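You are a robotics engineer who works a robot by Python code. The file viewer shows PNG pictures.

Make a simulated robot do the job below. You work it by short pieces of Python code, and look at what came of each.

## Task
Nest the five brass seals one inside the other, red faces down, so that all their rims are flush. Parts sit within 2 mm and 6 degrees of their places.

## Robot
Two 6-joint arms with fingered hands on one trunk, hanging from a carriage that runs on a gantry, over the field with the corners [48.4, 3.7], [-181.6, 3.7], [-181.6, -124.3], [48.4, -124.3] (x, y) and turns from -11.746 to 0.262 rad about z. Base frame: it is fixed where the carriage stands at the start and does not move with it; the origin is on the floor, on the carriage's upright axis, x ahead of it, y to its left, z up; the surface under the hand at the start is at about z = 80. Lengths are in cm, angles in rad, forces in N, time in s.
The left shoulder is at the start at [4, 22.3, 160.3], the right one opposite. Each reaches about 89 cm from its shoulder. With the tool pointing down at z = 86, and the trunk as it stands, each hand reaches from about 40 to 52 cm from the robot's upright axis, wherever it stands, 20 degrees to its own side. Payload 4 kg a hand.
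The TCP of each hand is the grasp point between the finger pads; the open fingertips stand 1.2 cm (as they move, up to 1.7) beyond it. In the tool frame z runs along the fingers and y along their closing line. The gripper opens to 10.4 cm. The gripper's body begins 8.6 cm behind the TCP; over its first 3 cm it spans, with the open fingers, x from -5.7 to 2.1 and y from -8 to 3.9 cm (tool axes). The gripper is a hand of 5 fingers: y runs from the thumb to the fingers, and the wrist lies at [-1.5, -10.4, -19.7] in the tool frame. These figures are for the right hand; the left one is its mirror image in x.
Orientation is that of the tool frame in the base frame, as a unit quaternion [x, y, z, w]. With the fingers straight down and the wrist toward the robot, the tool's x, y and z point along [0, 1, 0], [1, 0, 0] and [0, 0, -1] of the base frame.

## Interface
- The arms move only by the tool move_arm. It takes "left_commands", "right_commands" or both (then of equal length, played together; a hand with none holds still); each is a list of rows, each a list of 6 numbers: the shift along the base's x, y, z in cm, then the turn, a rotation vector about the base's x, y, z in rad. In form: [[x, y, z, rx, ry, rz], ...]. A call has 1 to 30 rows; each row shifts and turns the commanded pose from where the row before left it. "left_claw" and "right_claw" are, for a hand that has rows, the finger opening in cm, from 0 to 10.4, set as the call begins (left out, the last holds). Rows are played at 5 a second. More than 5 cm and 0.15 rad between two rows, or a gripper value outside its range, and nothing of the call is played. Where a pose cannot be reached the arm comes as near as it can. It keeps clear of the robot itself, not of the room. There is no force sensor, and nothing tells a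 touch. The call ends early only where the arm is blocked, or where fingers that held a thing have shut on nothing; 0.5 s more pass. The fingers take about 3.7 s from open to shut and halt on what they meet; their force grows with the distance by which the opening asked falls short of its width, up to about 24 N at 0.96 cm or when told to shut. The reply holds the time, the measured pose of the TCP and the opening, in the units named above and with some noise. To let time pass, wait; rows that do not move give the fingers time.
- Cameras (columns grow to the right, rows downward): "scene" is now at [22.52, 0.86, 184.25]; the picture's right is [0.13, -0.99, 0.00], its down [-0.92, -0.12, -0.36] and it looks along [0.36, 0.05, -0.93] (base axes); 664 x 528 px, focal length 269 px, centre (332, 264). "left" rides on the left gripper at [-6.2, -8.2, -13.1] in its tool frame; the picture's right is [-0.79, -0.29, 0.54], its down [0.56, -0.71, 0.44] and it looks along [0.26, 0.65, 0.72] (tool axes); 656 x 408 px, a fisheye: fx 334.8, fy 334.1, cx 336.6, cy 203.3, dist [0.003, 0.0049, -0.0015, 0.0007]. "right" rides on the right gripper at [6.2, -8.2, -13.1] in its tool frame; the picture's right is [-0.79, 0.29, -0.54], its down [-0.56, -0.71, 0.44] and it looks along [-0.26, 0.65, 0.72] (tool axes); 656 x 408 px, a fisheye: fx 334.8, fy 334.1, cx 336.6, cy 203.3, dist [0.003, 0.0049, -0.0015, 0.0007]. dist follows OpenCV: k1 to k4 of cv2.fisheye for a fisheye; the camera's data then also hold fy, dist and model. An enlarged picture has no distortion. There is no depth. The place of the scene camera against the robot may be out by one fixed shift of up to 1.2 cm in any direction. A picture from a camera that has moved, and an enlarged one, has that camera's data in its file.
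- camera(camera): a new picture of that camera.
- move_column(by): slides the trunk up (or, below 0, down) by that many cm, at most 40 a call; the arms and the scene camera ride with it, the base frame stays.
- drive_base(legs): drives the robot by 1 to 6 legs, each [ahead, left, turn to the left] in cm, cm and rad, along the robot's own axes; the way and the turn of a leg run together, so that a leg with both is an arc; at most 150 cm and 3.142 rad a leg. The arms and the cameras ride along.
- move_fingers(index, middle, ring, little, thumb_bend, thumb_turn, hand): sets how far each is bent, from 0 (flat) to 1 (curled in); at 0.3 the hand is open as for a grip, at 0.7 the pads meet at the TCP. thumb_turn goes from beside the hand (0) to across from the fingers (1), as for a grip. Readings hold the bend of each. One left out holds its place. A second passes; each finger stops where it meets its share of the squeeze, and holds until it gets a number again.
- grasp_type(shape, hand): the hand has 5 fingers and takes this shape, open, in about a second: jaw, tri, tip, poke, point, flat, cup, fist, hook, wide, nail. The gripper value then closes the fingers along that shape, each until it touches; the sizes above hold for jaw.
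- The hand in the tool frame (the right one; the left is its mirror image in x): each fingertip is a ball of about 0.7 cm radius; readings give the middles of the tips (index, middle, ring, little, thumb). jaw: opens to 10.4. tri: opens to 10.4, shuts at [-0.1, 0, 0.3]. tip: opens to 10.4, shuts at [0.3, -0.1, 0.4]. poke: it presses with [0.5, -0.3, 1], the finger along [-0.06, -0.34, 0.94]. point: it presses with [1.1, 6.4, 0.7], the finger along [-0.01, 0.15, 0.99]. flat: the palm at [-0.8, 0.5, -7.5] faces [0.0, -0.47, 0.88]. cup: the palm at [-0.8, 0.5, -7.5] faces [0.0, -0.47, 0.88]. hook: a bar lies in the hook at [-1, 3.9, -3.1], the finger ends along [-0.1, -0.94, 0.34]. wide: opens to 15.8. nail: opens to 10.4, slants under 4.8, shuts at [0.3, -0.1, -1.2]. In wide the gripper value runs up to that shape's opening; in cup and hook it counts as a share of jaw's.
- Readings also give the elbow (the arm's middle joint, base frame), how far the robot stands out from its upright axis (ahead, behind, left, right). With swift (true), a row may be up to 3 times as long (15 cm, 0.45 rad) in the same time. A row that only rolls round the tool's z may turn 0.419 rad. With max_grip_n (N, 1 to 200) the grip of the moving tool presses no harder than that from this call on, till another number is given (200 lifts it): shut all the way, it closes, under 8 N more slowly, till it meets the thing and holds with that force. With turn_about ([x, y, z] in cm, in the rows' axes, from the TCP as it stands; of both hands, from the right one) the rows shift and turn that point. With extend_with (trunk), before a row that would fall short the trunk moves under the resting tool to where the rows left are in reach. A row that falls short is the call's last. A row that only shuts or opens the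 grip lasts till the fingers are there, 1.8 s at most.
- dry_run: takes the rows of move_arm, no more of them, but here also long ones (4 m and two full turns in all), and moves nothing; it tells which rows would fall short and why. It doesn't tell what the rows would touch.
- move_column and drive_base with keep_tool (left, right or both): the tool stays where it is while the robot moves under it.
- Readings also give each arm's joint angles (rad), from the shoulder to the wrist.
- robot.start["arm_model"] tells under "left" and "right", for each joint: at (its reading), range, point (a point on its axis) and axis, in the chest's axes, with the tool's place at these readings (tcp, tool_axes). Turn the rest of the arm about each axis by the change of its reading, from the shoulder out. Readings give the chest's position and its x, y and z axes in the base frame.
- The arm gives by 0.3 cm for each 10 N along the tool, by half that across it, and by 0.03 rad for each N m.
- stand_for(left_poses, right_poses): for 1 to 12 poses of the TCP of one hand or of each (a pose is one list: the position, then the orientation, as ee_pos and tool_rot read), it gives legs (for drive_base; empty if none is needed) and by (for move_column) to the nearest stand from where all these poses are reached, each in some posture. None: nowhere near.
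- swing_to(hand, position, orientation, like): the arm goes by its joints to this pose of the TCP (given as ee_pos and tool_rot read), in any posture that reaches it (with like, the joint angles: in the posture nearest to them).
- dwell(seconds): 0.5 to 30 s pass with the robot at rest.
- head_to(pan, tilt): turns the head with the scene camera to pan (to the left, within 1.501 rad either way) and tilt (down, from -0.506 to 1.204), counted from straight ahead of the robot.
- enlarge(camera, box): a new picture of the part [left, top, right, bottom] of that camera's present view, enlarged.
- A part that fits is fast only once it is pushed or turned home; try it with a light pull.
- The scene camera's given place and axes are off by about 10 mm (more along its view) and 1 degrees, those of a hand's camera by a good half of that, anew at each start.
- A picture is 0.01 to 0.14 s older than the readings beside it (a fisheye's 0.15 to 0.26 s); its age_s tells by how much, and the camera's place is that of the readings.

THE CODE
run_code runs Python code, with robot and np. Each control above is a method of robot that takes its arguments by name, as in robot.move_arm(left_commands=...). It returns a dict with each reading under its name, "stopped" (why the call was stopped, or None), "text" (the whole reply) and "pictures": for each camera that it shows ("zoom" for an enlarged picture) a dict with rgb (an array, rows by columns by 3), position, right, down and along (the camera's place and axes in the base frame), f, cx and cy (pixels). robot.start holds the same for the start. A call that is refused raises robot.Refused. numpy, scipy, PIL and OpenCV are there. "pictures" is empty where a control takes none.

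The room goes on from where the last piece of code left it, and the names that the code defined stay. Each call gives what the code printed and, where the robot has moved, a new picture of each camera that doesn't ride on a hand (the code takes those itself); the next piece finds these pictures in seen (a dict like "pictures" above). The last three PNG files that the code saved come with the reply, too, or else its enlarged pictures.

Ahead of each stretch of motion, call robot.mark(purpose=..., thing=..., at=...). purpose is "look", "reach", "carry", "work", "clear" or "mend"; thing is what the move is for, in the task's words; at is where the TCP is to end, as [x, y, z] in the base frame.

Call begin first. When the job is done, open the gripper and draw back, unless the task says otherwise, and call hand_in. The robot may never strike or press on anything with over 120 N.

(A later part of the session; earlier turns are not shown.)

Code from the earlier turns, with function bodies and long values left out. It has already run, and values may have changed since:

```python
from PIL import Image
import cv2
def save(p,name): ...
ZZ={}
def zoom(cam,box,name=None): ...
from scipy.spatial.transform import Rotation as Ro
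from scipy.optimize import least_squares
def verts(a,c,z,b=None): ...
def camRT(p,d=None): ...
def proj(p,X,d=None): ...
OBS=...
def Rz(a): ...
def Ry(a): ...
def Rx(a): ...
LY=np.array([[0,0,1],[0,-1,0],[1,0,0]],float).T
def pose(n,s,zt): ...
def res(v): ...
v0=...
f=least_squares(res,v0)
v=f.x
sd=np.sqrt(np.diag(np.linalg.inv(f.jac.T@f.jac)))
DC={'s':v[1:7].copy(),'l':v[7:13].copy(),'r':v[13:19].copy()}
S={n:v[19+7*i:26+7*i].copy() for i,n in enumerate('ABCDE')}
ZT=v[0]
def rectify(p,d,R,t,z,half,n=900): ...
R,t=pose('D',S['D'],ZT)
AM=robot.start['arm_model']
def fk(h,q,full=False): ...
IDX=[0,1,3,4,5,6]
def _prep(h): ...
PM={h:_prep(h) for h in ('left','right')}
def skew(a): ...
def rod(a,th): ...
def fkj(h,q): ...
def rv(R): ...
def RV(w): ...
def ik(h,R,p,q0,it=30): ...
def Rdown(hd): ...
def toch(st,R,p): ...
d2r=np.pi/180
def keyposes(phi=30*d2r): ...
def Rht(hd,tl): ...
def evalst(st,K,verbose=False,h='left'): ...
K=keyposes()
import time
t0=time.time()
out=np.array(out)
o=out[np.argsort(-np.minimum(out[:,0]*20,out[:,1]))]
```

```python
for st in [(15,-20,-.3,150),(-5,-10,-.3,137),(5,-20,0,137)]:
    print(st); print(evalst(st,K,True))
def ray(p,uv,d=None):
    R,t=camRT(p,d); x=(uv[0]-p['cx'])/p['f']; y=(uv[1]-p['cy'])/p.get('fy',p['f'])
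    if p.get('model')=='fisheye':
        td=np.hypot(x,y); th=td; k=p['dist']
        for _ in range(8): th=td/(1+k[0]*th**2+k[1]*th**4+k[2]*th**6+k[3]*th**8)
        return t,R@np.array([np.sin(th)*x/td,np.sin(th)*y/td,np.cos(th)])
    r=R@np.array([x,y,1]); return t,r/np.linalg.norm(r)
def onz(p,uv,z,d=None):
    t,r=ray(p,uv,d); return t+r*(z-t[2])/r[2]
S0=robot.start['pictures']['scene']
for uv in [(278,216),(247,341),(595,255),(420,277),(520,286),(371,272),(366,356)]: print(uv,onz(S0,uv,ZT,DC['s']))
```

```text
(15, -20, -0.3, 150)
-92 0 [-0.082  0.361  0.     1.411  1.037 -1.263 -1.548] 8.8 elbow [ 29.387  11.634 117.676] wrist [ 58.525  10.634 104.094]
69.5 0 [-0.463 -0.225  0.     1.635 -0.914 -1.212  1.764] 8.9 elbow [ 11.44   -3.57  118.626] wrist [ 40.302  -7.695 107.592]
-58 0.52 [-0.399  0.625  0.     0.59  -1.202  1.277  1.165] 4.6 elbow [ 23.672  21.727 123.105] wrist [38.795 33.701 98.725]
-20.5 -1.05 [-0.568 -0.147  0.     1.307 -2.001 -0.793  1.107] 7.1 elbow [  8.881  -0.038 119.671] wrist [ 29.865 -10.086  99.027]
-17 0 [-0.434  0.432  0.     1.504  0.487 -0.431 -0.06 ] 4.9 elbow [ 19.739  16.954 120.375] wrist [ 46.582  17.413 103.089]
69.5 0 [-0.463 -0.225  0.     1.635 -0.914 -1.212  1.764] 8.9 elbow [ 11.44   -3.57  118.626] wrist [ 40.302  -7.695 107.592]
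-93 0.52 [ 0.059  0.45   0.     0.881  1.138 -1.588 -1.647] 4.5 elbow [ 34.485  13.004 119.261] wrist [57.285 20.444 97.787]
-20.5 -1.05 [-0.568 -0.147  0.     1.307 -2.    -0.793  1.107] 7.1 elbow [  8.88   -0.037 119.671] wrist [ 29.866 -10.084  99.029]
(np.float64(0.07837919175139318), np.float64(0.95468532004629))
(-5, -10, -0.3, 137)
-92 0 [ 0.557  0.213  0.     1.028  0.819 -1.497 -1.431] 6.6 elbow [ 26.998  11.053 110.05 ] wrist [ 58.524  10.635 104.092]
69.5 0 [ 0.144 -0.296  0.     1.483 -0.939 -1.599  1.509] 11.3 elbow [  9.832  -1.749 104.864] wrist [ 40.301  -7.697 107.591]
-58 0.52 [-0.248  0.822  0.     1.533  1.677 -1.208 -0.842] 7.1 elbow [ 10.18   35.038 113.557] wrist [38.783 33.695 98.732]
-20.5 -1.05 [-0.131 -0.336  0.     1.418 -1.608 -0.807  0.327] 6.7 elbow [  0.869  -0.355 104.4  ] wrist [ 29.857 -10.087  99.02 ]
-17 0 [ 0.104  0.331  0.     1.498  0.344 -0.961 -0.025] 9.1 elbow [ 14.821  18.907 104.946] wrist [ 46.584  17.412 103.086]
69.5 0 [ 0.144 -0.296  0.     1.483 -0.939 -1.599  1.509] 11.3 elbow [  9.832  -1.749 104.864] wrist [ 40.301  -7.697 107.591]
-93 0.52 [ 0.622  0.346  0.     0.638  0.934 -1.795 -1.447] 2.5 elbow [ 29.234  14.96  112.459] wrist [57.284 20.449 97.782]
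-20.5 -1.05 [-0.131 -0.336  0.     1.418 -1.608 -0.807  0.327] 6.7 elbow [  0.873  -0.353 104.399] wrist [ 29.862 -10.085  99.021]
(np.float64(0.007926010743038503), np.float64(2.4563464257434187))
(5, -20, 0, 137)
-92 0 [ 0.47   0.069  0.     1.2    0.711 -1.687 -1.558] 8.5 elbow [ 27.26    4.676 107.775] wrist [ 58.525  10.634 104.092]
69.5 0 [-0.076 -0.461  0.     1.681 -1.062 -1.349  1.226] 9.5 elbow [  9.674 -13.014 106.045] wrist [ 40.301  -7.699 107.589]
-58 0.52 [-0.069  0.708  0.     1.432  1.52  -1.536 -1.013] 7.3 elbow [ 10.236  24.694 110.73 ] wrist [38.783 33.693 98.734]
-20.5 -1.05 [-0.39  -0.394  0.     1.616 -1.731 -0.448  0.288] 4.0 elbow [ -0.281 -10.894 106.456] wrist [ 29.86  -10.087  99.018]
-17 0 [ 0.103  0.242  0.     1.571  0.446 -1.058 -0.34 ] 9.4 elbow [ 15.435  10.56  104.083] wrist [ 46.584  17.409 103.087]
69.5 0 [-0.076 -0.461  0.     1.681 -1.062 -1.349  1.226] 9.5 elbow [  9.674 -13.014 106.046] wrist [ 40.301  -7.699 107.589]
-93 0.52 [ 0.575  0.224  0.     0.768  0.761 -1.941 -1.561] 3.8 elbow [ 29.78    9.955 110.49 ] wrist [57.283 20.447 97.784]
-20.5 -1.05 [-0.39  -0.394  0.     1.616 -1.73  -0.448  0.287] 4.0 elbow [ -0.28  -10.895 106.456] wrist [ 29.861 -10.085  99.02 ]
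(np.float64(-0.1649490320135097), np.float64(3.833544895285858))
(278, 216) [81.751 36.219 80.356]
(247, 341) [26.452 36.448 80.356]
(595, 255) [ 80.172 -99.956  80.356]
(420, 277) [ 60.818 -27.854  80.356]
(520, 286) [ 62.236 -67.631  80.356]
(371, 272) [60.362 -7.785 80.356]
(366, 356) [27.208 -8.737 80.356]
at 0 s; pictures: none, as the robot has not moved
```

```python
def wrap(a): return (a+180)%360-180
def options(phis=(30,45)):
    O=[]
    for n,tg in [('B','A'),('C','B'),('C','A'),('D','B'),('D','A'),('E','D'),('E','B'),('E','A')]:
        pt=np.r_[S[tg][:2],ZT+S[tg][5]+2]; yt=S[tg][2]/d2r; y0=S[n][2]/d2r
        for h in ('left','right'):
            if n in 'BD':
                for g in (0,90,180,270):
                    O.append((n,tg,h,g,0,(wrap(y0+g),0,np.r_[S[n][:2],ZT+S[n][5]]),(wrap(yt+g),0,pt)))
            else:
                R,t=pose(n,S[n],ZT)
                for g in (90,270):
                    for ph in phis:
                        O.append((n,tg,h,g,ph,(wrap(y0-g),(1 if g==90 else -1)*ph*d2r,R@[0,0,S[n][5]-.3]+t),(wrap(yt+g),(1 if g==90 else -1)*(ph-90)*d2r,pt)))
    return O
OP=options()
def solve(h,st,k,q=None):
    R,p=toch(st,Rht(k[0],k[1]),k[2]); rg=PM[h][5]
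    hd=k[0]-st[2]/d2r
    q=np.array([0.05,0.1*(1 if h=='left' else 1),0,1.7,0,-1.2,0]); R0,p0,_,_=fkj(h,q)
    for s in (.25,.5,.75,1):
        q,e,sv,P=ik(h,Rht(hd*s,k[1]*max(0,2*s-1)),p0*(1-s)+p*s,q,12 if s<1 else 25)
    if e>0.1 or q[5]>0: return -9,0,q
    return np.minimum(q-rg[:,0],rg[:,1]-q)[IDX].min(),sv,q
t0=time.time(); RES={}
for x in (-6,0,6,12,18):
  for y,hd in [(3.5,.25),(3.5,0),(0,-.3),(-10,0),(-10,-.3),(-20,0),(-20,-.3),(-28,0),(-12,-.5)]:
      for z in (130,137,144,150):
        st=(x,y,hd,z); cache={}; sc=[]
        for o in OP:
            m=[]
            for k in o[5:7]:
                key=(o[2],round(k[0]),round(k[1],2),tuple(np.round(k[2],1)))
                if key not in cache: cache[key]=solve(o[2],st,k)
                m.append(min(cache[key][0]*25,cache[key][1]))
            sc.append(min(m))
        RES[st]=np.array(sc)
print(time.time()-t0)
rows=[]
for st,sc in RES.items():
    def best(n,tgs): 
        c=[(sc[i],OP[i][:5]) for i in range(len(OP)) if OP[i][0]==n and OP[i][1] in tgs]; return max(c)
    for seq in [('A','A','DA'),('B','A','DA'),('B','B','DBA')]:
        b=[best('B','A'),best('C',seq[0]),best('D',seq[1]),best('E',seq[2])]
        rows.append((min(x[0] for x in b),st,[(round(float(x[0]),1),)+x[1] for x in b]))
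rows.sort(key=lambda r:-r[0])
for r_ in rows[:14]: print(round(r_[0],1),r_[1],r_[2])
print()
for i,o in enumerate(OP):
    st=max(RES,key=lambda s:RES[s][i]); print(o[:5],round(o[5][0]),round(o[6][0]),st,round(RES[st][i],1),sum(RES[s][i]>3 for s in RES))
```

```text
79.75342273712158
5.6 (12, -20, -0.3, 144) [(7.0, 'B', 'A', 'left', 0, 0), (5.6, 'C', 'A', 'left', 90, 30), (7.0, 'D', 'A', 'left', 90, 0), (5.6, 'E', 'A', 'left', 90, 30)]
5.4 (18, -20, -0.3, 150) [(6.3, 'B', 'A', 'left', 0, 0), (5.4, 'C', 'A', 'left', 90, 30), (6.8, 'D', 'A', 'left', 90, 0), (5.7, 'E', 'A', 'left', 90, 30)]
5.0 (18, -20, -0.3, 150) [(6.3, 'B', 'A', 'left', 0, 0), (5.0, 'C', 'B', 'left', 270, 30), (6.8, 'D', 'A', 'left', 90, 0), (5.7, 'E', 'A', 'left', 90, 30)]
5.0 (18, -20, -0.3, 150) [(6.3, 'B', 'A', 'left', 0, 0), (5.0, 'C', 'B', 'left', 270, 30), (6.4, 'D', 'B', 'left', 270, 0), (5.7, 'E', 'A', 'left', 90, 30)]
4.8 (18, -20, -0.3, 144) [(5.5, 'B', 'A', 'left', 0, 0), (4.8, 'C', 'A', 'left', 90, 30), (7.8, 'D', 'A', 'left', 90, 0), (4.8, 'E', 'A', 'left', 90, 30)]
4.8 (6, -20, -0.3, 144) [(8.3, 'B', 'A', 'left', 0, 0), (5.8, 'C', 'A', 'left', 90, 30), (6.1, 'D', 'A', 'left', 180, 0), (4.8, 'E', 'D', 'left', 270, 45)]
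4.7 (18, -12, -0.5, 150) [(5.5, 'B', 'A', 'left', 0, 0), (4.7, 'C', 'B', 'left', 90, 30), (5.5, 'D', 'B', 'left', 270, 0), (4.7, 'E', 'B', 'left', 90, 30)]
4.5 (6, -20, -0.3, 137) [(6.8, 'B', 'A', 'left', 0, 0), (4.5, 'C', 'A', 'left', 90, 30), (6.7, 'D', 'A', 'left', 90, 0), (4.5, 'E', 'A', 'left', 90, 30)]
4.5 (12, -20, -0.3, 150) [(7.5, 'B', 'A', 'left', 0, 0), (4.5, 'C', 'B', 'left', 270, 30), (6.9, 'D', 'B', 'left', 270, 0), (4.5, 'E', 'B', 'left', 270, 30)]
4.3 (0, -12, -0.5, 137) [(6.6, 'B', 'A', 'left', 180, 0), (4.4, 'C', 'A', 'left', 90, 45), (6.6, 'D', 'A', 'left', 180, 0), (4.3, 'E', 'A', 'left', 90, 30)]
4.2 (6, -12, -0.5, 144) [(8.2, 'B', 'A', 'left', 0, 0), (4.3, 'C', 'A', 'left', 90, 45), (6.9, 'D', 'A', 'left', 90, 0), (4.2, 'E', 'A', 'left', 90, 30)]
4.2 (12, -12, -0.5, 150) [(7.3, 'B', 'A', 'left', 0, 0), (4.2, 'C', 'A', 'left', 90, 30), (5.9, 'D', 'A', 'left', 90, 0), (4.2, 'E', 'A', 'left', 90, 30)]
4.1 (12, -12, -0.5, 150) [(7.3, 'B', 'A', 'left', 0, 0), (4.1, 'C', 'B', 'left', 270, 30), (5.9, 'D', 'A', 'left', 90, 0), (4.2, 'E', 'A', 'left', 90, 30)]
4.1 (12, -12, -0.5, 150) [(7.3, 'B', 'A', 'left', 0, 0), (4.1, 'C', 'B', 'left', 270, 30), (6.4, 'D', 'B', 'left', 270, 0), (4.3, 'E', 'B', 'left', 270, 30)]

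('B', 'A', 'left', 0, 0) 88 -110 (0, -12, -0.5, 144) 8.7 44
('B', 'A', 'left', 90, 0) 178 -20 (18, -28, 0, 144) -3.2 0
('B', 'A', 'left', 180, 0) -92 70 (0, -12, -0.5, 144) 7.2 32
('B', 'A', 'left', 270, 0) -2 160 (6, -28, 0, 150) 3.9 1
('B', 'A', 'right', 0, 0) 88 -110 (-6, 3.5, 0.25, 137) 0.0 0
('B', 'A', 'right', 90, 0) 178 -20 (18, 3.5, 0.25, 150) -4.3 0
('B', 'A', 'right', 180, 0) -92 70 (-6, 3.5, 0.25, 130) 2.5 0
('B', 'A', 'right', 270, 0) -2 160 (6, 3.5, 0.25, 150) 3.5 1
('C', 'B', 'left', 90, 30) -58 178 (18, -12, -0.5, 150) 4.7 2
('C', 'B', 'left', 90, 45) -58 178 (12, -10, -0.3, 150) 1.5 0
('C', 'B', 'left', 270, 30) 122 -2 (18, -20, 0, 150) 5.0 13
('C', 'B', 'left', 270, 45) 122 -2 (18, -20, 0, 150) 3.8 5
('C', 'B', 'right', 90, 30) -58 178 (18, 3.5, 0.25, 130) -17.3 0
('C', 'B', 'right', 90, 45) -58 178 (12, 3.5, 0.25, 130) -11.8 0
('C', 'B', 'right', 270, 30) 122 -2 (-6, 3.5, 0.25, 130) -0.5 0
('C', 'B', 'right', 270, 45) 122 -2 (0, 3.5, 0.25, 130) -1.9 0
('C', 'A', 'left', 90, 30) -58 -20 (0, -12, -0.5, 144) 6.0 37
('C', 'A', 'left', 90, 45) -58 -20 (-6, -12, -0.5, 137) 5.1 13
('C', 'A', 'left', 270, 30) 122 160 (0, -28, 0, 130) -6.5 0
('C', 'A', 'left', 270, 45) 122 160 (18, -20, -0.3, 130) -2.2 0
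('C', 'A', 'right', 90, 30) -58 -20 (6, 3.5, 0.25, 137) -9.2 0
('C', 'A', 'right', 90, 45) -58 -20 (12, 3.5, 0.25, 130) -11.8 0
('C', 'A', 'right', 270, 30) 122 160 (-6, 3.5, 0.25, 130) -0.5 0
('C', 'A', 'right', 270, 45) 122 160 (0, 3.5, 0.25, 130) -1.1 0
('D', 'B', 'left', 0, 0) 163 88 (18, -28, 0, 144) 2.9 0
('D', 'B', 'left', 90, 0) -107 178 (18, -28, 0, 144) -3.1 0
('D', 'B', 'left', 180, 0) -17 -92 (0, 0, -0.3, 137) 9.6 100
('D', 'B', 'left', 270, 0) 73 -2 (0, -28, 0, 130) 10.2 88
('D', 'B', 'right', 0, 0) 163 88 (6, 3.5, 0.25, 130) 0.7 0
('D', 'B', 'right', 90, 0) -107 178 (18, 3.5, 0.25, 144) -4.8 0
('D', 'B', 'right', 180, 0) -17 -92 (6, 3.5, 0.25, 150) -0.1 0
('D', 'B', 'right', 270, 0) 73 -2 (-6, 3.5, 0.25, 137) 4.1 4
('D', 'A', 'left', 0, 0) 163 -110 (12, -20, 0, 144) 3.4 1
('D', 'A', 'left', 90, 0) -107 -20 (18, -20, -0.3, 144) 7.8 43
('D', 'A', 'left', 180, 0) -17 70 (-6, -20, -0.3, 137) 7.6 45
('D', 'A', 'left', 270, 0) 73 160 (6, -28, 0, 150) 3.9 1
('D', 'A', 'right', 0, 0) 163 -110 (6, 3.5, 0.25, 130) -6.6 0
('D', 'A', 'right', 90, 0) -107 -20 (18, 3.5, 0.25, 144) -9.0 0
('D', 'A', 'right', 180, 0) -17 70 (6, 3.5, 0.25, 150) -0.1 0
('D', 'A', 'right', 270, 0) 73 160 (6, 3.5, 0.25, 150) 3.8 1
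('E', 'D', 'left', 90, 30) -93 -107 (12, 3.5, 0, 144) 5.3 15
('E', 'D', 'left', 90, 45) -93 -107 (12, 0, -0.3, 144) 4.7 7
('E', 'D', 'left', 270, 30) 87 73 (-6, -20, 0, 130) 3.6 3
('E', 'D', 'left', 270, 45) 87 73 (6, -28, 0, 137) 4.9 7
('E', 'D', 'right', 90, 30) -93 -107 (12, 3.5, 0.25, 130) -8.7 0
('E', 'D', 'right', 90, 45) -93 -107 (18, 3.5, 0.25, 137) -8.7 0
('E', 'D', 'right', 270, 30) 87 73 (-6, 3.5, 0.25, 130) -2.9 0
('E', 'D', 'right', 270, 45) 87 73 (12, 3.5, 0.25, 144) -5.2 0
('E', 'B', 'left', 90, 30) -93 178 (18, -12, -0.5, 150) 4.7 2
('E', 'B', 'left', 90, 45) -93 178 (12, -20, -0.3, 144) -0.5 0
('E', 'B', 'left', 270, 30) 87 -2 (6, -28, 0, 137) 5.9 45
('E', 'B', 'left', 270, 45) 87 -2 (18, -28, 0, 144) 5.7 14
('E', 'B', 'right', 90, 30) -93 178 (18, 3.5, 0.25, 130) -9.6 0
('E', 'B', 'right', 90, 45) -93 178 (18, 3.5, 0.25, 137) -4.4 0
('E', 'B', 'right', 270, 30) 87 -2 (-6, 3.5, 0.25, 130) 0.6 0
('E', 'B', 'right', 270, 45) 87 -2 (12, 3.5, 0.25, 144) -1.9 0
('E', 'A', 'left', 90, 30) -93 -20 (18, -20, -0.3, 150) 5.7 16
('E', 'A', 'left', 90, 45) -93 -20 (18, -20, -0.3, 144) 4.1 2
('E', 'A', 'left', 270, 30) 87 160 (12, -28, 0, 130) -3.6 0
('E', 'A', 'left', 270, 45) 87 160 (6, -28, 0, 130) -0.1 0
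('E', 'A', 'right', 90, 30) -93 -20 (6, 3.5, 0.25, 130) -4.0 0
('E', 'A', 'right', 90, 45) -93 -20 (18, 3.5, 0.25, 137) -4.9 0
('E', 'A', 'right', 270, 30) 87 160 (0, 3.5, 0.25, 137) 5.8 4
('E', 'A', 'right', 270, 45) 87 160 (18, 3.5, 0.25, 144) 4.3 4
at 0 s; pictures: none, as the robot has not moved
```

```python
def keyposes(phi=30*d2r,gD=90):
    K=[]; cA=np.r_[S['A'][:2],ZT+6.5]
    K.append((88,0,np.r_[S['B'][:2],ZT+4.5])); K.append((-110.5,0,cA))
    R,t=pose('C',S['C'],ZT); K.append((-58,phi,R@[0,0,3.5]+t)); K.append((-20.5,phi-np.pi/2,cA))
    K.append((wrap(163+gD),0,np.r_[S['D'][:2],ZT+3.7])); K.append((-110.5+gD,0,cA))
    R,t=pose('E',S['E'],ZT); K.append((-93,phi,R@[0.5,0,2.9]+t)); K.append((-20.5,phi-np.pi/2,cA))
    return K
K=keyposes(); out=[]
for x in (3,6,9,12,15):
  for y in (-10,-13,-16,-19,-22):
    for hd in (-0.3,-0.4,-0.5,-0.6):
      for z in (136,139,142,145):
        out.append((*evalst((x,y,hd,z),K),x,y,hd,z))
out=np.array(out)
o=out[np.argsort(-np.minimum(out[:,0]*20,out[:,1]))]; print(o[:15])
evalst(o[0,2:],K,True); print(evalst(o[0,2:],keyposes(40*d2r),True)); print(evalst(o[0,2:],keyposes(22*d2r),True))
```

```text
[[  0.107   2.667   3.    -13.     -0.3   145.   ]
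 [  0.17    1.962   6.    -16.     -0.3   145.   ]
 [  0.129   1.931   3.    -13.     -0.4   145.   ]
 [  0.095   3.635   3.    -10.     -0.4   145.   ]
 [  0.061   3.114   6.    -13.     -0.3   145.   ]
 [  0.048   1.31    9.    -16.     -0.3   145.   ]
 [  0.21    0.942   3.    -16.     -0.3   145.   ]
 [  0.047   3.476   6.    -10.     -0.4   145.   ]
 [  0.047   2.785   3.    -13.     -0.3   142.   ]
 [  0.032   1.916   6.    -13.     -0.4   145.   ]
 [  0.032   2.062   3.    -10.     -0.4   142.   ]
 [  0.015   3.436   3.    -10.     -0.3   145.   ]
 [  0.014   2.525   9.    -13.     -0.3   145.   ]
 [  0.004   3.04    9.    -10.     -0.4   145.   ]
 [ -0.011   1.948   6.    -13.     -0.3   142.   ]]
88 0 [ 0.367 -0.163  0.     0.856 -0.756 -1.514  2.071] 7.7 elbow [ 26.093  -2.657 114.394] wrist [ 54.798 -10.128 104.599]
-110.5 0 [-0.     0.267  0.     1.62   0.914 -1.636 -1.578] 10.3 elbow [ 18.99   14.899 111.81 ] wrist [ 50.423  10.816 106.592]
-58 0.52 [-0.33   0.73   0.     1.33   1.702 -1.169 -1.132] 6.6 elbow [ 15.001  30.667 119.776] wrist [39.209 33.954 98.734]
-20.5 -1.05 [-0.291 -0.248  0.     1.27  -1.835 -0.788  0.758] 6.8 elbow [  4.538   1.033 112.177] wrist [ 29.863 -10.085  98.024]
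-107 0 [ 0.407  0.435  0.     0.858  1.027 -1.539 -1.944] 4.5 elbow [ 32.164  16.497 117.548] wrist [ 60.615  22.471 103.795]
-20.5 0 [-0.346 -0.001  0.     1.861  0.045 -0.871 -0.076] 9.0 elbow [  4.982   9.702 111.602] wrist [ 36.107   6.619 106.586]
-93 0.52 [ 0.43   0.361  0.     0.66   0.978 -1.681 -1.561] 2.7 elbow [ 32.459  13.948 117.004] wrist [57.779 20.419 98.287]
-20.5 -1.05 [-0.291 -0.248  0.     1.27  -1.835 -0.788  0.758] 6.8 elbow [  4.537   1.034 112.177] wrist [ 29.864 -10.084  98.025]
88 0 [ 0.367 -0.163  0.     0.856 -0.756 -1.514  2.071] 7.7 elbow [ 26.093  -2.657 114.394] wrist [ 54.798 -10.128 104.599]
-110.5 0 [-0.     0.267  0.     1.62   0.914 -1.636 -1.578] 10.3 elbow [ 18.99   14.899 111.81 ] wrist [ 50.423  10.816 106.592]
-58 0.7 [-0.16   0.681  0.     1.081  1.708 -1.397 -1.155] 5.4 elbow [ 18.61   28.19  118.125] wrist [41.47  35.365 96.551]
-20.5 -0.87 [-0.326 -0.258  0.     1.399 -1.581 -0.68   0.603] 5.6 elbow [  3.389   1.034 112.509] wrist [ 30.629  -8.036 100.69 ]
-107 0 [ 0.407  0.435  0.     0.858  1.026 -1.539 -1.944] 4.5 elbow [ 32.164  16.497 117.548] wrist [ 60.616  22.471 103.795]
-20.5 0 [-0.346 -0.001  0.     1.861  0.045 -0.871 -0.076] 9.0 elbow [  4.982   9.702 111.602] wrist [ 36.107   6.619 106.586]
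(-9, 0)
88 0 [ 0.367 -0.163  0.     0.856 -0.756 -1.514  2.071] 7.7 elbow [ 26.093  -2.657 114.394] wrist [ 54.798 -10.128 104.599]
-110.5 0 [-0.     0.267  0.     1.62   0.914 -1.636 -1.578] 10.3 elbow [ 18.99   14.899 111.81 ] wrist [ 50.423  10.816 106.592]
-58 0.38 [-0.445  0.758  0.     1.485  1.654 -0.989 -1.12 ] 6.7 elbow [ 12.741  32.096 121.147] wrist [ 37.188  32.692 100.128]
-20.5 -1.19 [-0.251 -0.238  0.     1.152 -1.991 -0.9    0.841] 7.5 elbow [  5.888   0.978 111.852] wrist [ 29.375 -11.391  95.644]
-107 0 [ 0.407  0.435  0.     0.858  1.027 -1.539 -1.944] 4.5 elbow [ 32.163  16.497 117.547] wrist [ 60.615  22.471 103.796]
-20.5 0 [-0.346 -0.001  0.     1.861  0.045 -0.871 -0.076] 9.0 elbow [  4.982   9.702 111.602] wrist [ 36.107   6.619 106.586]
-93 0.38 [ 0.238  0.395  0.     0.999  1.058 -1.629 -1.492] 5.6 elbow [ 27.306  16.679 114.854] wrist [55.405 20.547 99.675]
-20.5 -1.19 [-0.251 -0.238  0.     1.152 -1.991 -0.9    0.841] 7.5 elbow [  5.889   0.977 111.852] wrist [ 29.375 -11.392  95.643]
(np.float64(0.12405769577208753), np.float64(3.1967752517415797))
at 0 s; pictures: none, as the robot has not moved
```

```python
ST=(6,-16,-0.33,144)
print(evalst(ST,keyposes(28*d2r),True))
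LAST=robot.start
def cur(h='left',r=None):
    r=r or LAST
    return Ro.from_quat(r[h+'_tool_rot']).as_matrix(),np.array(r[h+'_ee_pos'],float)
def rows_from(poses,R0,p0):
    rows=[]
    for R,p in poses:
        rows.append([float(x) for x in np.r_[p-p0,rv(R@R0.T)]]); R0,p0=R,p
    return rows
def ease(n): 
    s=np.linspace(0,1,n+1)[1:]; return 0.5*s+0.5*(3*s**2-2*s**3)
def line(R0,p0,R1,p1,n):
    w=rv(R1@R0.T); return [(RV(w*s)@R0,p0+(p1-p0)*s) for s in ease(n)]
pl=Rz(-ST[2])@np.array([56.6-ST[0],0.2-ST[1],93+16.3])
Rl,p_l=cur('left'); Rr,p_r=cur('right')
LR=rows_from(line(Rl,p_l,Rdown(S['B'][2]-ST[2]),pl,17),Rl,p_l)
RR=rows_from(line(Rr,p_r,Rdown(0.9),np.array([42,-22,122.]),17),Rr,p_r)
print(pl); print(robot.dry_run(left_commands=LR,right_commands=RR)['text'])
print(ik('right',Rdown(.9),np.array([42,-22,122-160.3]),[0,0,0,1.8,0,-1.2,0]))
```

```text
88 0 [ 0.204 -0.121  0.     1.132 -0.723 -1.587  1.985] 9.9 elbow [ 25.019  -3.308 111.16 ] wrist [ 54.802 -10.131 104.594]
-110.5 0 [-0.162  0.412  0.     1.773  1.051 -1.558 -1.514] 9.3 elbow [ 19.5    17.518 112.396] wrist [ 50.423  10.817 106.592]
-58 0.49 [-0.526  0.854  0.     1.399  1.895 -1.03  -1.233] 6.5 elbow [ 17.167  31.174 122.932] wrist [38.72  33.649 99.114]
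-20.5 -1.08 [-0.449 -0.244  0.     1.815  1.683  0.759 -2.929] 5.4 elbow [  3.176  -0.25  112.61 ] wrist [ 29.738 -10.457  97.446]
-107 0 [ 0.257  0.621  0.     0.641  4.389  1.455 -5.413] 5.5 elbow [ 33.011  19.499 117.719] wrist [ 60.634  22.475 103.788]
-20.5 0 [-0.488  0.562  0.     1.875  3.519  0.708 -2.936] 6.7 elbow [ 12.571  24.72  116.874] wrist [ 36.121   6.614 106.597]
-93 0.49 [ 0.215  0.553  0.     0.58   4.311  1.597 -4.99 ] 5.0 elbow [ 31.573  17.935 116.048] wrist [57.224 20.454 98.65 ]
-20.5 -1.08 [-0.45  -0.244  0.     1.815  1.683  0.759 -2.929] 5.4 elbow [  3.173  -0.249 112.611] wrist [ 29.736 -10.456  97.449]
(np.float64(-2.4111045507302524), np.float64(0.571972529569168))
[ 42.62   31.722 109.3  ]
right hand would fall short: row 1, 2, 3, 4, 5, 6, 7, 8, 9, 10, 11, 12, 13, 14, 15, 16, 17 (row 1: the arm would meet the robot's body; short by 1.1 cm and 0.035 rad; another posture of the arm reaches the last pose; with extend_with the robot looks for a place from which the rows are in reach)
left fingertips at the last pose, as now bent (base frame): [[41.9, 37.6, 108.9], [39.9, 37.1, 108.8], [37.9, 36.5, 109.2], [35.7, 35.4, 111.0], [44.3, 26.1, 109.0]]
right fingertips at the last pose, as now bent (base frame): [[44.7, -16.8, 121.7], [46.4, -18.0, 121.6], [48.1, -19.3, 122.0], [49.7, -21.1, 123.8], [38.3, -26.6, 121.8]]
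(array([ 0.044,  0.19 ,  0.   ,  2.219,  0.675, -1.731, -0.57 ]), np.float64(5.349884879133233e-05), np.float64(6.12164527755906), array([[  4.   , -15.24 ,   0.   ],
       [  4.   , -22.3  ,   0.   ],
       [  8.506, -28.791, -33.629],
       [ 18.05 , -28.115, -29.707],
       [ 36.682, -31.11 , -18.57 ],
       [ 38.742, -28.521, -22.961]]))
at 0 s; pictures: scene
```

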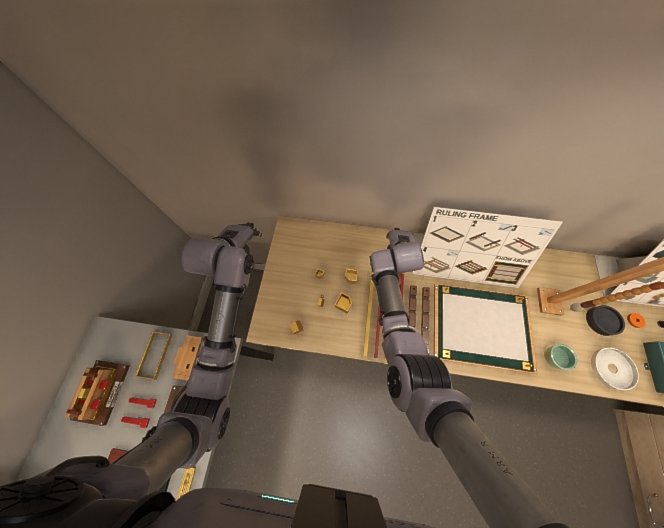

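```python
ch=np.array([0,0,160.3])
def dry_q(q,h='left',n=8):
    q0=np.array(LAST[h+'_joint angles']); ps=[]
    for s in np.linspace(0,1,n+1):
        R,p,_,_=fkj(h,q0*(1-s)+np.array(q)*s); ps.append((R,p))
    return robot.dry_run(**{h+'_commands':rows_from(ps[1:],*ps[0])})['text'].split('\n')[0]
for q1 in (-0.6,-0.3,0,0.3):
    for q2 in (0.05,0,-0.05,-0.1,-0.15,-0.2,-0.25,-0.3):
        t=dry_q([q1,q2,0,1.5,0,-1.2,0],n=3)
        if 'short' in t: print(q1,q2,t[:150]); break
```

```text
-0.6 -0.2 left hand would fall short: row 3 (row 3: the arm would meet the robot's body; short by 5.1 cm and 0.087 rad; the last pose is in reach with the trunk
-0.3 -0.2 left hand would fall short: row 3 (row 3: the arm would meet the robot's body; short by 0.6 cm and 0.017 rad; the last pose is in reach with the trunk
0 -0.25 left hand would fall short: row 3 (row 3: the arm would meet the robot's body; short by 3.6 cm and 0.052 rad; the last pose is in reach with the trunk
0.3 -0.25 left hand would fall short: row 3 (row 3: the arm would meet the robot's body; short by 3.5 cm and 0.035 rad; the last pose is in reach with the trunk
at 0 s; pictures: scene
```

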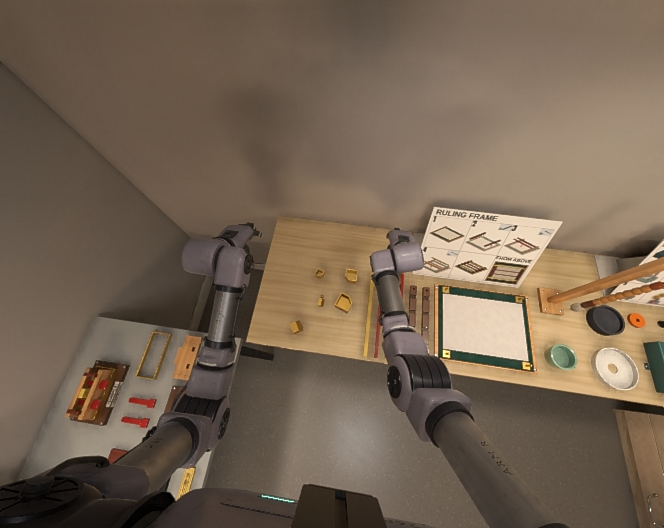

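```python
PM['left'][5][1,0]=-0.17
K=keyposes(28*d2r); out=[]
for x in (-3,0,3,6,9,12,15):
  for y in (-13,-16,-19,-22,-25):
    for hd in (-0.2,-0.3,-0.4,-0.5,-0.6,-0.7):
      for z in (134,137,140,143,146):
        rs=[solve('left',(x,y,hd,z),k) for k in K[:7]]
        out.append((min(r[0] for r in rs),min(r[1] for r in rs),x,y,hd,z))
out=np.array(out)
o=out[np.argsort(-np.minimum(out[:,0]*50,out[:,1]))]; print(o[:15])
for j in range(3):
    print(o[j])
    for k in K[:7]: print(k[0],solve('left',o[j,2:],k)[1:])
```

```text
[[  0.112   5.702   9.    -22.     -0.5   143.   ]
 [  0.109   5.538   6.    -19.     -0.6   143.   ]
 [  0.109   5.49   15.    -25.     -0.4   143.   ]
 [  0.133   5.432  12.    -25.     -0.4   143.   ]
 [  0.108   5.538  12.    -25.     -0.3   143.   ]
 [  0.125   5.273   3.    -16.     -0.7   143.   ]
 [  0.141   5.263   9.    -25.     -0.4   140.   ]
 [  0.111   5.26   15.    -25.     -0.3   146.   ]
 [  0.113   5.221   0.    -16.     -0.6   140.   ]
 [  0.114   5.194   0.    -13.     -0.7   143.   ]
 [  0.103   5.405   9.    -25.     -0.3   140.   ]
 [  0.145   5.159   6.    -22.     -0.5   143.   ]
 [  0.157   5.158   9.    -25.     -0.4   143.   ]
 [  0.125   5.082  15.    -25.     -0.4   146.   ]
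 [  0.168   5.072   6.    -25.     -0.4   140.   ]]
[  0.112   5.702   9.    -22.     -0.5   143.   ]
88 (np.float64(10.950899146309395), array([-0.09 ,  0.123,  0.   ,  1.513, -0.453, -1.717,  2.029]))
-110.5 (np.float64(6.3611150129685985), array([-0.648,  0.93 ,  0.   ,  1.922,  1.487, -0.976, -1.481]))
-58 (np.float64(5.702027355263085), array([-0.826,  0.98 ,  0.   ,  1.195,  2.444, -0.984, -1.668]))
-20.5 (np.float64(7.386194422573482), array([-0.634, -0.058,  0.   ,  1.556, -1.63 , -0.901,  0.846]))
-107 (np.float64(5.740940413049729), array([-0.265,  0.919,  0.   ,  1.256,  1.698, -1.262, -1.904]))
-20.5 (np.float64(5.949258394234984), array([-0.884,  0.451,  0.   ,  2.007, -0.115, -0.518,  0.665]))
-93 (np.float64(5.908977243280212), array([-0.257,  0.787,  0.   ,  1.21 ,  1.611, -1.474, -1.469]))
[  0.109   5.538   6.    -19.     -0.6   143.   ]
88 (np.float64(10.739456158251434), array([-0.066,  0.181,  0.   ,  1.481, -0.367, -1.76 ,  2.109]))
-110.5 (np.float64(5.905906843967905), array([-0.682,  0.975,  0.   ,  1.909,  1.535, -0.872, -1.434]))
-58 (np.float64(5.898295655727758), array([-0.884,  0.977,  0.   ,  1.213,  2.555, -0.92 , -1.69 ]))
-20.5 (np.float64(7.8644639981857996), array([-0.581, -0.061,  0.   ,  1.537, -1.551, -0.984,  0.808]))
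-107 (np.float64(5.538319646533395), array([-0.325,  0.962,  0.   ,  1.239,  1.795, -1.182, -1.892]))
-20.5 (np.float64(5.706342213463891), array([-0.873,  0.454,  0.   ,  1.987, -0.195, -0.548,  0.817]))
-93 (np.float64(5.74620533451494), array([-0.301,  0.82 ,  0.   ,  1.196,  1.701, -1.403, -1.449]))
[  0.109   5.49   15.    -25.     -0.4   143.   ]
88 (np.float64(10.833984666658173), array([-0.197,  0.048,  0.   ,  1.618, -0.552, -1.665,  1.955]))
-110.5 (np.float64(6.213551303570475), array([-0.717,  0.914,  0.   ,  1.991,  1.436, -0.994, -1.525]))
-58 (np.float64(5.661442616367955), array([-0.832,  0.975,  0.   ,  1.196,  2.382, -1.028, -1.712]))
-20.5 (np.float64(7.128301918152809), array([-0.749, -0.061,  0.   ,  1.585, -1.774, -0.828,  0.965]))
-107 (np.float64(6.179365803799073), array([-0.338,  0.922,  0.   ,  1.369,  1.675, -1.255, -1.912]))
-20.5 (np.float64(5.490395002980413), array([-0.966,  0.425,  0.   ,  2.036, -0.093, -0.441,  0.543]))
-93 (np.float64(6.4637593916183365), array([-0.328,  0.779,  0.   ,  1.315,  1.573, -1.481, -1.482]))
at 0 s; pictures: none, as the robot has not moved
```

```python
for st in [(3,-21,-.45,139),(5,-23,-.4,139),(2,-22,-.4,137),(0,-20,-.45,137)]:
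    print(st)
    for k in K[:7]+[keyposes(38*d2r)[6],keyposes(38*d2r)[2],keyposes(38*d2r)[3],(-20.5,-1.08,K[3][2]+[0,0,5])]: r=solve('left',st,k); print('  ',k[0],round(k[1],2),round(r[1],1),r[2])
```

```text
(3, -21, -0.45, 139)
   88 0 11.1 [ 0.122  0.114  0.     1.403 -0.488 -1.768  1.919]
   -110.5 0 6.5 [-0.388  0.902  0.     1.877  1.483 -1.219 -1.416]
   -58 0.49 5.2 [-0.774  1.127  0.     1.31   2.432 -0.961 -1.495]
   -20.5 -1.08 6.9 [-0.503 -0.06   0.     1.644 -1.476 -0.869  0.559]
   -107 0 5.3 [ 0.044  0.849  0.     1.148  1.518 -1.485 -1.844]
   -20.5 0 7.3 [-0.711  0.555  0.     2.093  0.098 -0.737  0.543]
   -93 0.49 5.6 [-0.015  0.761  0.     1.148  1.502 -1.652 -1.395]
   -93 0.66 3.5 [ 0.215  0.67   0.     0.827  1.337 -1.843 -1.445]
   -58 0.66 4.9 [-0.558  1.015  0.     1.109  2.268 -1.264 -1.367]
   -20.5 -0.91 6.3 [-0.53  -0.048  0.     1.763 -1.219 -0.823  0.434]
   -20.5 -1.08 6.8 [-0.54  -0.098  0.     1.833 -1.383 -0.881  0.36 ]
(5, -23, -0.4, 139)
   88 0 11.2 [ 0.088  0.093  0.     1.445 -0.519 -1.751  1.879]
   -110.5 0 6.5 [-0.396  0.898  0.     1.892  1.478 -1.245 -1.446]
   -58 0.49 5.2 [-0.743  1.117  0.     1.289  2.38  -1.01  -1.499]
   -20.5 -1.08 6.6 [-0.547 -0.053  0.     1.665 -1.504 -0.821  0.581]
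   -107 0 5.5 [ 0.051  0.835  0.     1.163  1.493 -1.514 -1.865]
   -20.5 0 7.1 [-0.74   0.572  0.     2.105  0.121 -0.708  0.504]
   -93 0.49 5.7 [-0.013  0.749  0.     1.161  1.473 -1.68  -1.417]
   -93 0.66 3.7 [ 0.209  0.659  0.     0.853  1.309 -1.866 -1.461]
   -58 0.66 4.8 [-0.519  1.005  0.     1.083  2.214 -1.316 -1.38 ]
   -20.5 -0.91 5.9 [-0.572 -0.043  0.     1.783 -1.234 -0.771  0.44 ]
   -20.5 -1.08 6.4 [-0.587 -0.093  0.     1.855 -1.402 -0.827  0.376]
(2, -22, -0.4, 137)
   88 0 11.1 [ 0.184  0.095  0.     1.39  -0.523 -1.78   1.851]
   -110.5 0 6.5 [-0.286  0.881  0.     1.868  1.477 -1.335 -1.408]
   -58 0.49 4.8 [-0.731  1.182  0.     1.335  2.405 -0.991 -1.435]
   -20.5 -1.08 6.6 [-0.476 -0.065  0.     1.698 -1.422 -0.835  0.441]
   -107 0 5.2 [ 0.171  0.81   0.     1.109  1.433 -1.586 -1.845]
   -20.5 0 6.8 [-0.655  0.606  0.     2.129  0.183 -0.806  0.493]
   -93 0.49 5.5 [ 0.082  0.741  0.     1.133  1.444 -1.74  -1.382]
   -93 0.66 3.2 [ 0.314  0.648  0.     0.796  1.262 -1.911 -1.446]
   -58 0.66 4.9 [-0.501  1.052  0.     1.139  2.23  -1.304 -1.304]
   -20.5 -0.91 6.2 [-0.492 -0.055  0.     1.816 -1.144 -0.814  0.293]
   -20.5 -1.08 6.5 [-0.5   -0.107  0.     1.881 -1.32  -0.855  0.23 ]
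(0, -20, -0.45, 137)
   88 0 10.9 [ 0.217  0.12   0.     1.343 -0.491 -1.793  1.891]
   -110.5 0 6.6 [-0.278  0.888  0.     1.849  1.483 -1.309 -1.381]
   -58 0.49 4.8 [-0.763  1.194  0.     1.349  2.46  -0.943 -1.436]
   -20.5 -1.08 7.0 [-0.431 -0.065  0.     1.672 -1.398 -0.887  0.431]
   -107 0 5.0 [ 0.169  0.824  0.     1.087  1.454 -1.559 -1.828]
   -20.5 0 7.0 [-0.627  0.594  0.     2.114  0.162 -0.831  0.532]
   -93 0.49 5.3 [ 0.083  0.753  0.     1.113  1.47  -1.712 -1.364]
   -93 0.66 2.9 [ 0.329  0.66   0.     0.756  1.282 -1.89  -1.438]
   -58 0.66 4.9 [-0.538  1.064  0.     1.158  2.283 -1.254 -1.295]
   -20.5 -0.91 6.6 [-0.449 -0.052  0.     1.792 -1.136 -0.868  0.302]
   -20.5 -1.08 7.0 [-0.453 -0.103  0.     1.855 -1.307 -0.912  0.227]
at 0 s; pictures: none, as the robot has not moved
```

```python
ST=(3,-21,-0.45,139.3)
pl=Rz(-ST[2])@np.array([56.6-ST[0],0.2-ST[1],93+21])
LR=rows_from(line(Rl,p_l,Rdown(S['B'][2]-ST[2]),pl,18),Rl,p_l)
q0=np.array(LAST['right_joint angles']); q1=ik('right',Rdown(.9),np.array([44,-20,122-160.3]),[0,0,0,1.8,0,-1.2,0])[0]
ps=[fkj('right',q0+(q1-q0)*s)[:2] for s in np.r_[0,ease(18)]]
RR=rows_from(ps[1:],*ps[0])
t=robot.dry_run(left_commands=LR,right_commands=RR)['text']; print(t)
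if 'short' not in t:
    robot.mark(purpose='reach',thing='second-largest brass seal',at=[56.6,0.2,93])
    LAST=robot.grasp_type(shape='tip',hand='left'); print(LAST['left_fingertips'],LAST['left_bend'])
    LAST=robot.move_arm(left_commands=LR,right_commands=RR,left_claw=7.0); print(LAST['text'])
```

```text
every row is in reach
left fingertips at the last pose, as now bent (base frame): [[37.7, 48.2, 113.6], [35.7, 47.4, 113.5], [33.8, 46.6, 113.9], [31.8, 45.2, 115.7], [41.4, 37.1, 113.7]]
right fingertips at the last pose, as now bent (base frame): [[46.7, -14.8, 121.7], [48.4, -16.0, 121.6], [50.1, -17.3, 122.0], [51.7, -19.1, 123.8], [40.3, -24.6, 121.8]]
[[-1.11, 5.68, 0.28], [1.0, -0.42, -4.23], [2.57, -0.69, -5.08], [4.18, -1.12, -5.61], [0.03, -5.91, 0.21]] [0.32, 0.9, 0.92, 0.92, 0.3, 0.98]
time: 5.0
left_ee_pos: [39.17, 42.33, 113.93]
left_tool_rot: [-0.207, 0.978, 0.002, -0.002]
left_grip_width: 7.17
left_shape: tip
left_bend: [0.44, 0.93, 0.95, 0.96, 0.42, 0.99]
left_fingertips: [[-0.92, 4.07, 0.38], [0.96, -0.46, -4.64], [2.57, -0.74, -5.45], [4.24, -0.93, -6.16], [-0.04, -4.31, 0.33]]
left_joint angles: [0.143, 0.138, 0.0, 1.62, -0.504, -1.979, 1.796]
left_elbow: [11.86, 26.75, 127.03]
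right_ee_pos: [43.88, -20.05, 121.99]
right_tool_rot: [0.329, 0.944, 0.001, 0.002]
right_grip_width: 10.37
right_shape: jaw
right_bend: [0.3, 0.3, 0.3, 0.3, 0.3, 0.98]
right_fingertips: [[1.08, 5.83, 0.31], [-0.97, 5.86, 0.44], [-3.09, 5.93, -0.05], [-5.51, 5.44, -1.86], [0.09, -5.96, 0.23]]
right_joint angles: [0.112, 0.072, 0.0, 2.157, 0.571, -1.777, -0.632]
right_elbow: [10.86, -24.42, 126.25]
left joints allow a turn about the tool's z of: [4.014, 0.0]
right joints allow a turn about the tool's z of: [0.524, -0.524]
trunk travel left (down, up): [-77.6, 2.4]
robot x, y, heading: [0.02, -0.13, 0.004]
stands out: [52.7, 9.4, 48.4, 34.2]
chest position: [0.04, -0.09, 160.28]
chest axes: [[1.0, 0.0, -0.0001], [0.0, 1.0, -0.0001], [0.0001, 0.0001, 1.0]]
head pan, tilt: [0.131, 1.201]
at 5 s; pictures: scene
```

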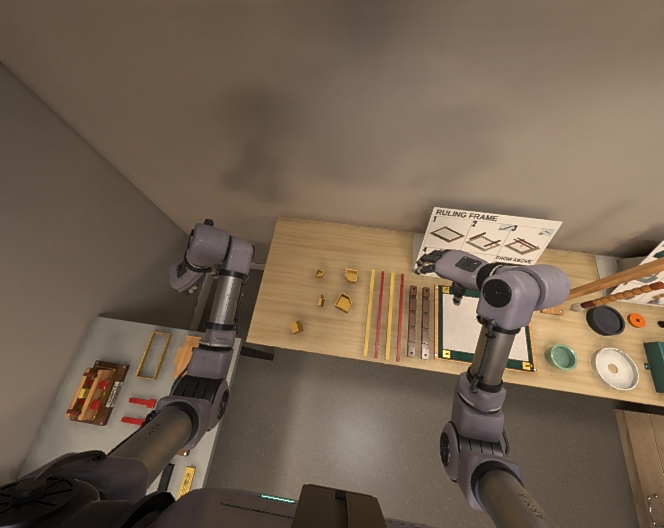

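```python
th=ST[2]; V=np.array([[np.sin(th),-(1-np.cos(th))],[1-np.cos(th),np.sin(th)]])/th
way=np.linalg.solve(V,np.array(ST[:2])); print(way)
LAST=robot.drive_base(legs=[[float(way[0]),float(way[1]),th]]); print(LAST['text'])
r=robot.camera(camera='left'); save(r['pictures']['left'],'l.png')
r=robot.camera(camera='right'); save(r['pictures']['right'],'r.png')
```

```text
[  7.674 -19.969]
time: 6.8
left_ee_pos: [56.21, 1.4, 113.94]
left_tool_rot: [0.006, 1.0, 0.001, -0.001]
left_grip_width: 7.17
left_shape: tip
left_bend: [0.43, 0.93, 0.95, 0.96, 0.42, 0.99]
left_fingertips: [[-0.92, 4.07, 0.38], [0.96, -0.46, -4.64], [2.57, -0.74, -5.45], [4.24, -0.93, -6.16], [-0.04, -4.31, 0.33]]
left_joint angles: [0.143, 0.136, 0.0, 1.618, -0.506, -1.979, 1.798]
left_elbow: [24.93, -0.94, 126.97]
right_ee_pos: [34.58, -57.32, 122.01]
right_tool_rot: [0.523, 0.852, 0.0, 0.001]
right_grip_width: 10.37
right_shape: jaw
right_bend: [0.3, 0.3, 0.3, 0.3, 0.3, 0.98]
right_fingertips: [[1.08, 5.83, 0.31], [-0.97, 5.86, 0.44], [-3.09, 5.93, -0.05], [-5.51, 5.44, -1.86], [0.09, -5.96, 0.23]]
right_joint angles: [0.113, 0.07, 0.0, 2.154, 0.571, -1.777, -0.63]
right_elbow: [2.26, -47.72, 126.55]
trunk travel left (down, up): [-77.6, 2.4]
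robot x, y, heading: [3.04, -20.67, -0.431]
stands out: [52.7, 9.4, 48.4, 34.2]
chest position: [3.07, -20.83, 160.29]
chest axes: [[0.9094, -0.4158, 0.0001], [0.4158, 0.9094, 0.0], [-0.0001, 0.0, 1.0]]
head pan, tilt: [0.131, 1.201]
at 7 s; pictures: scene, l.png, r.png
```

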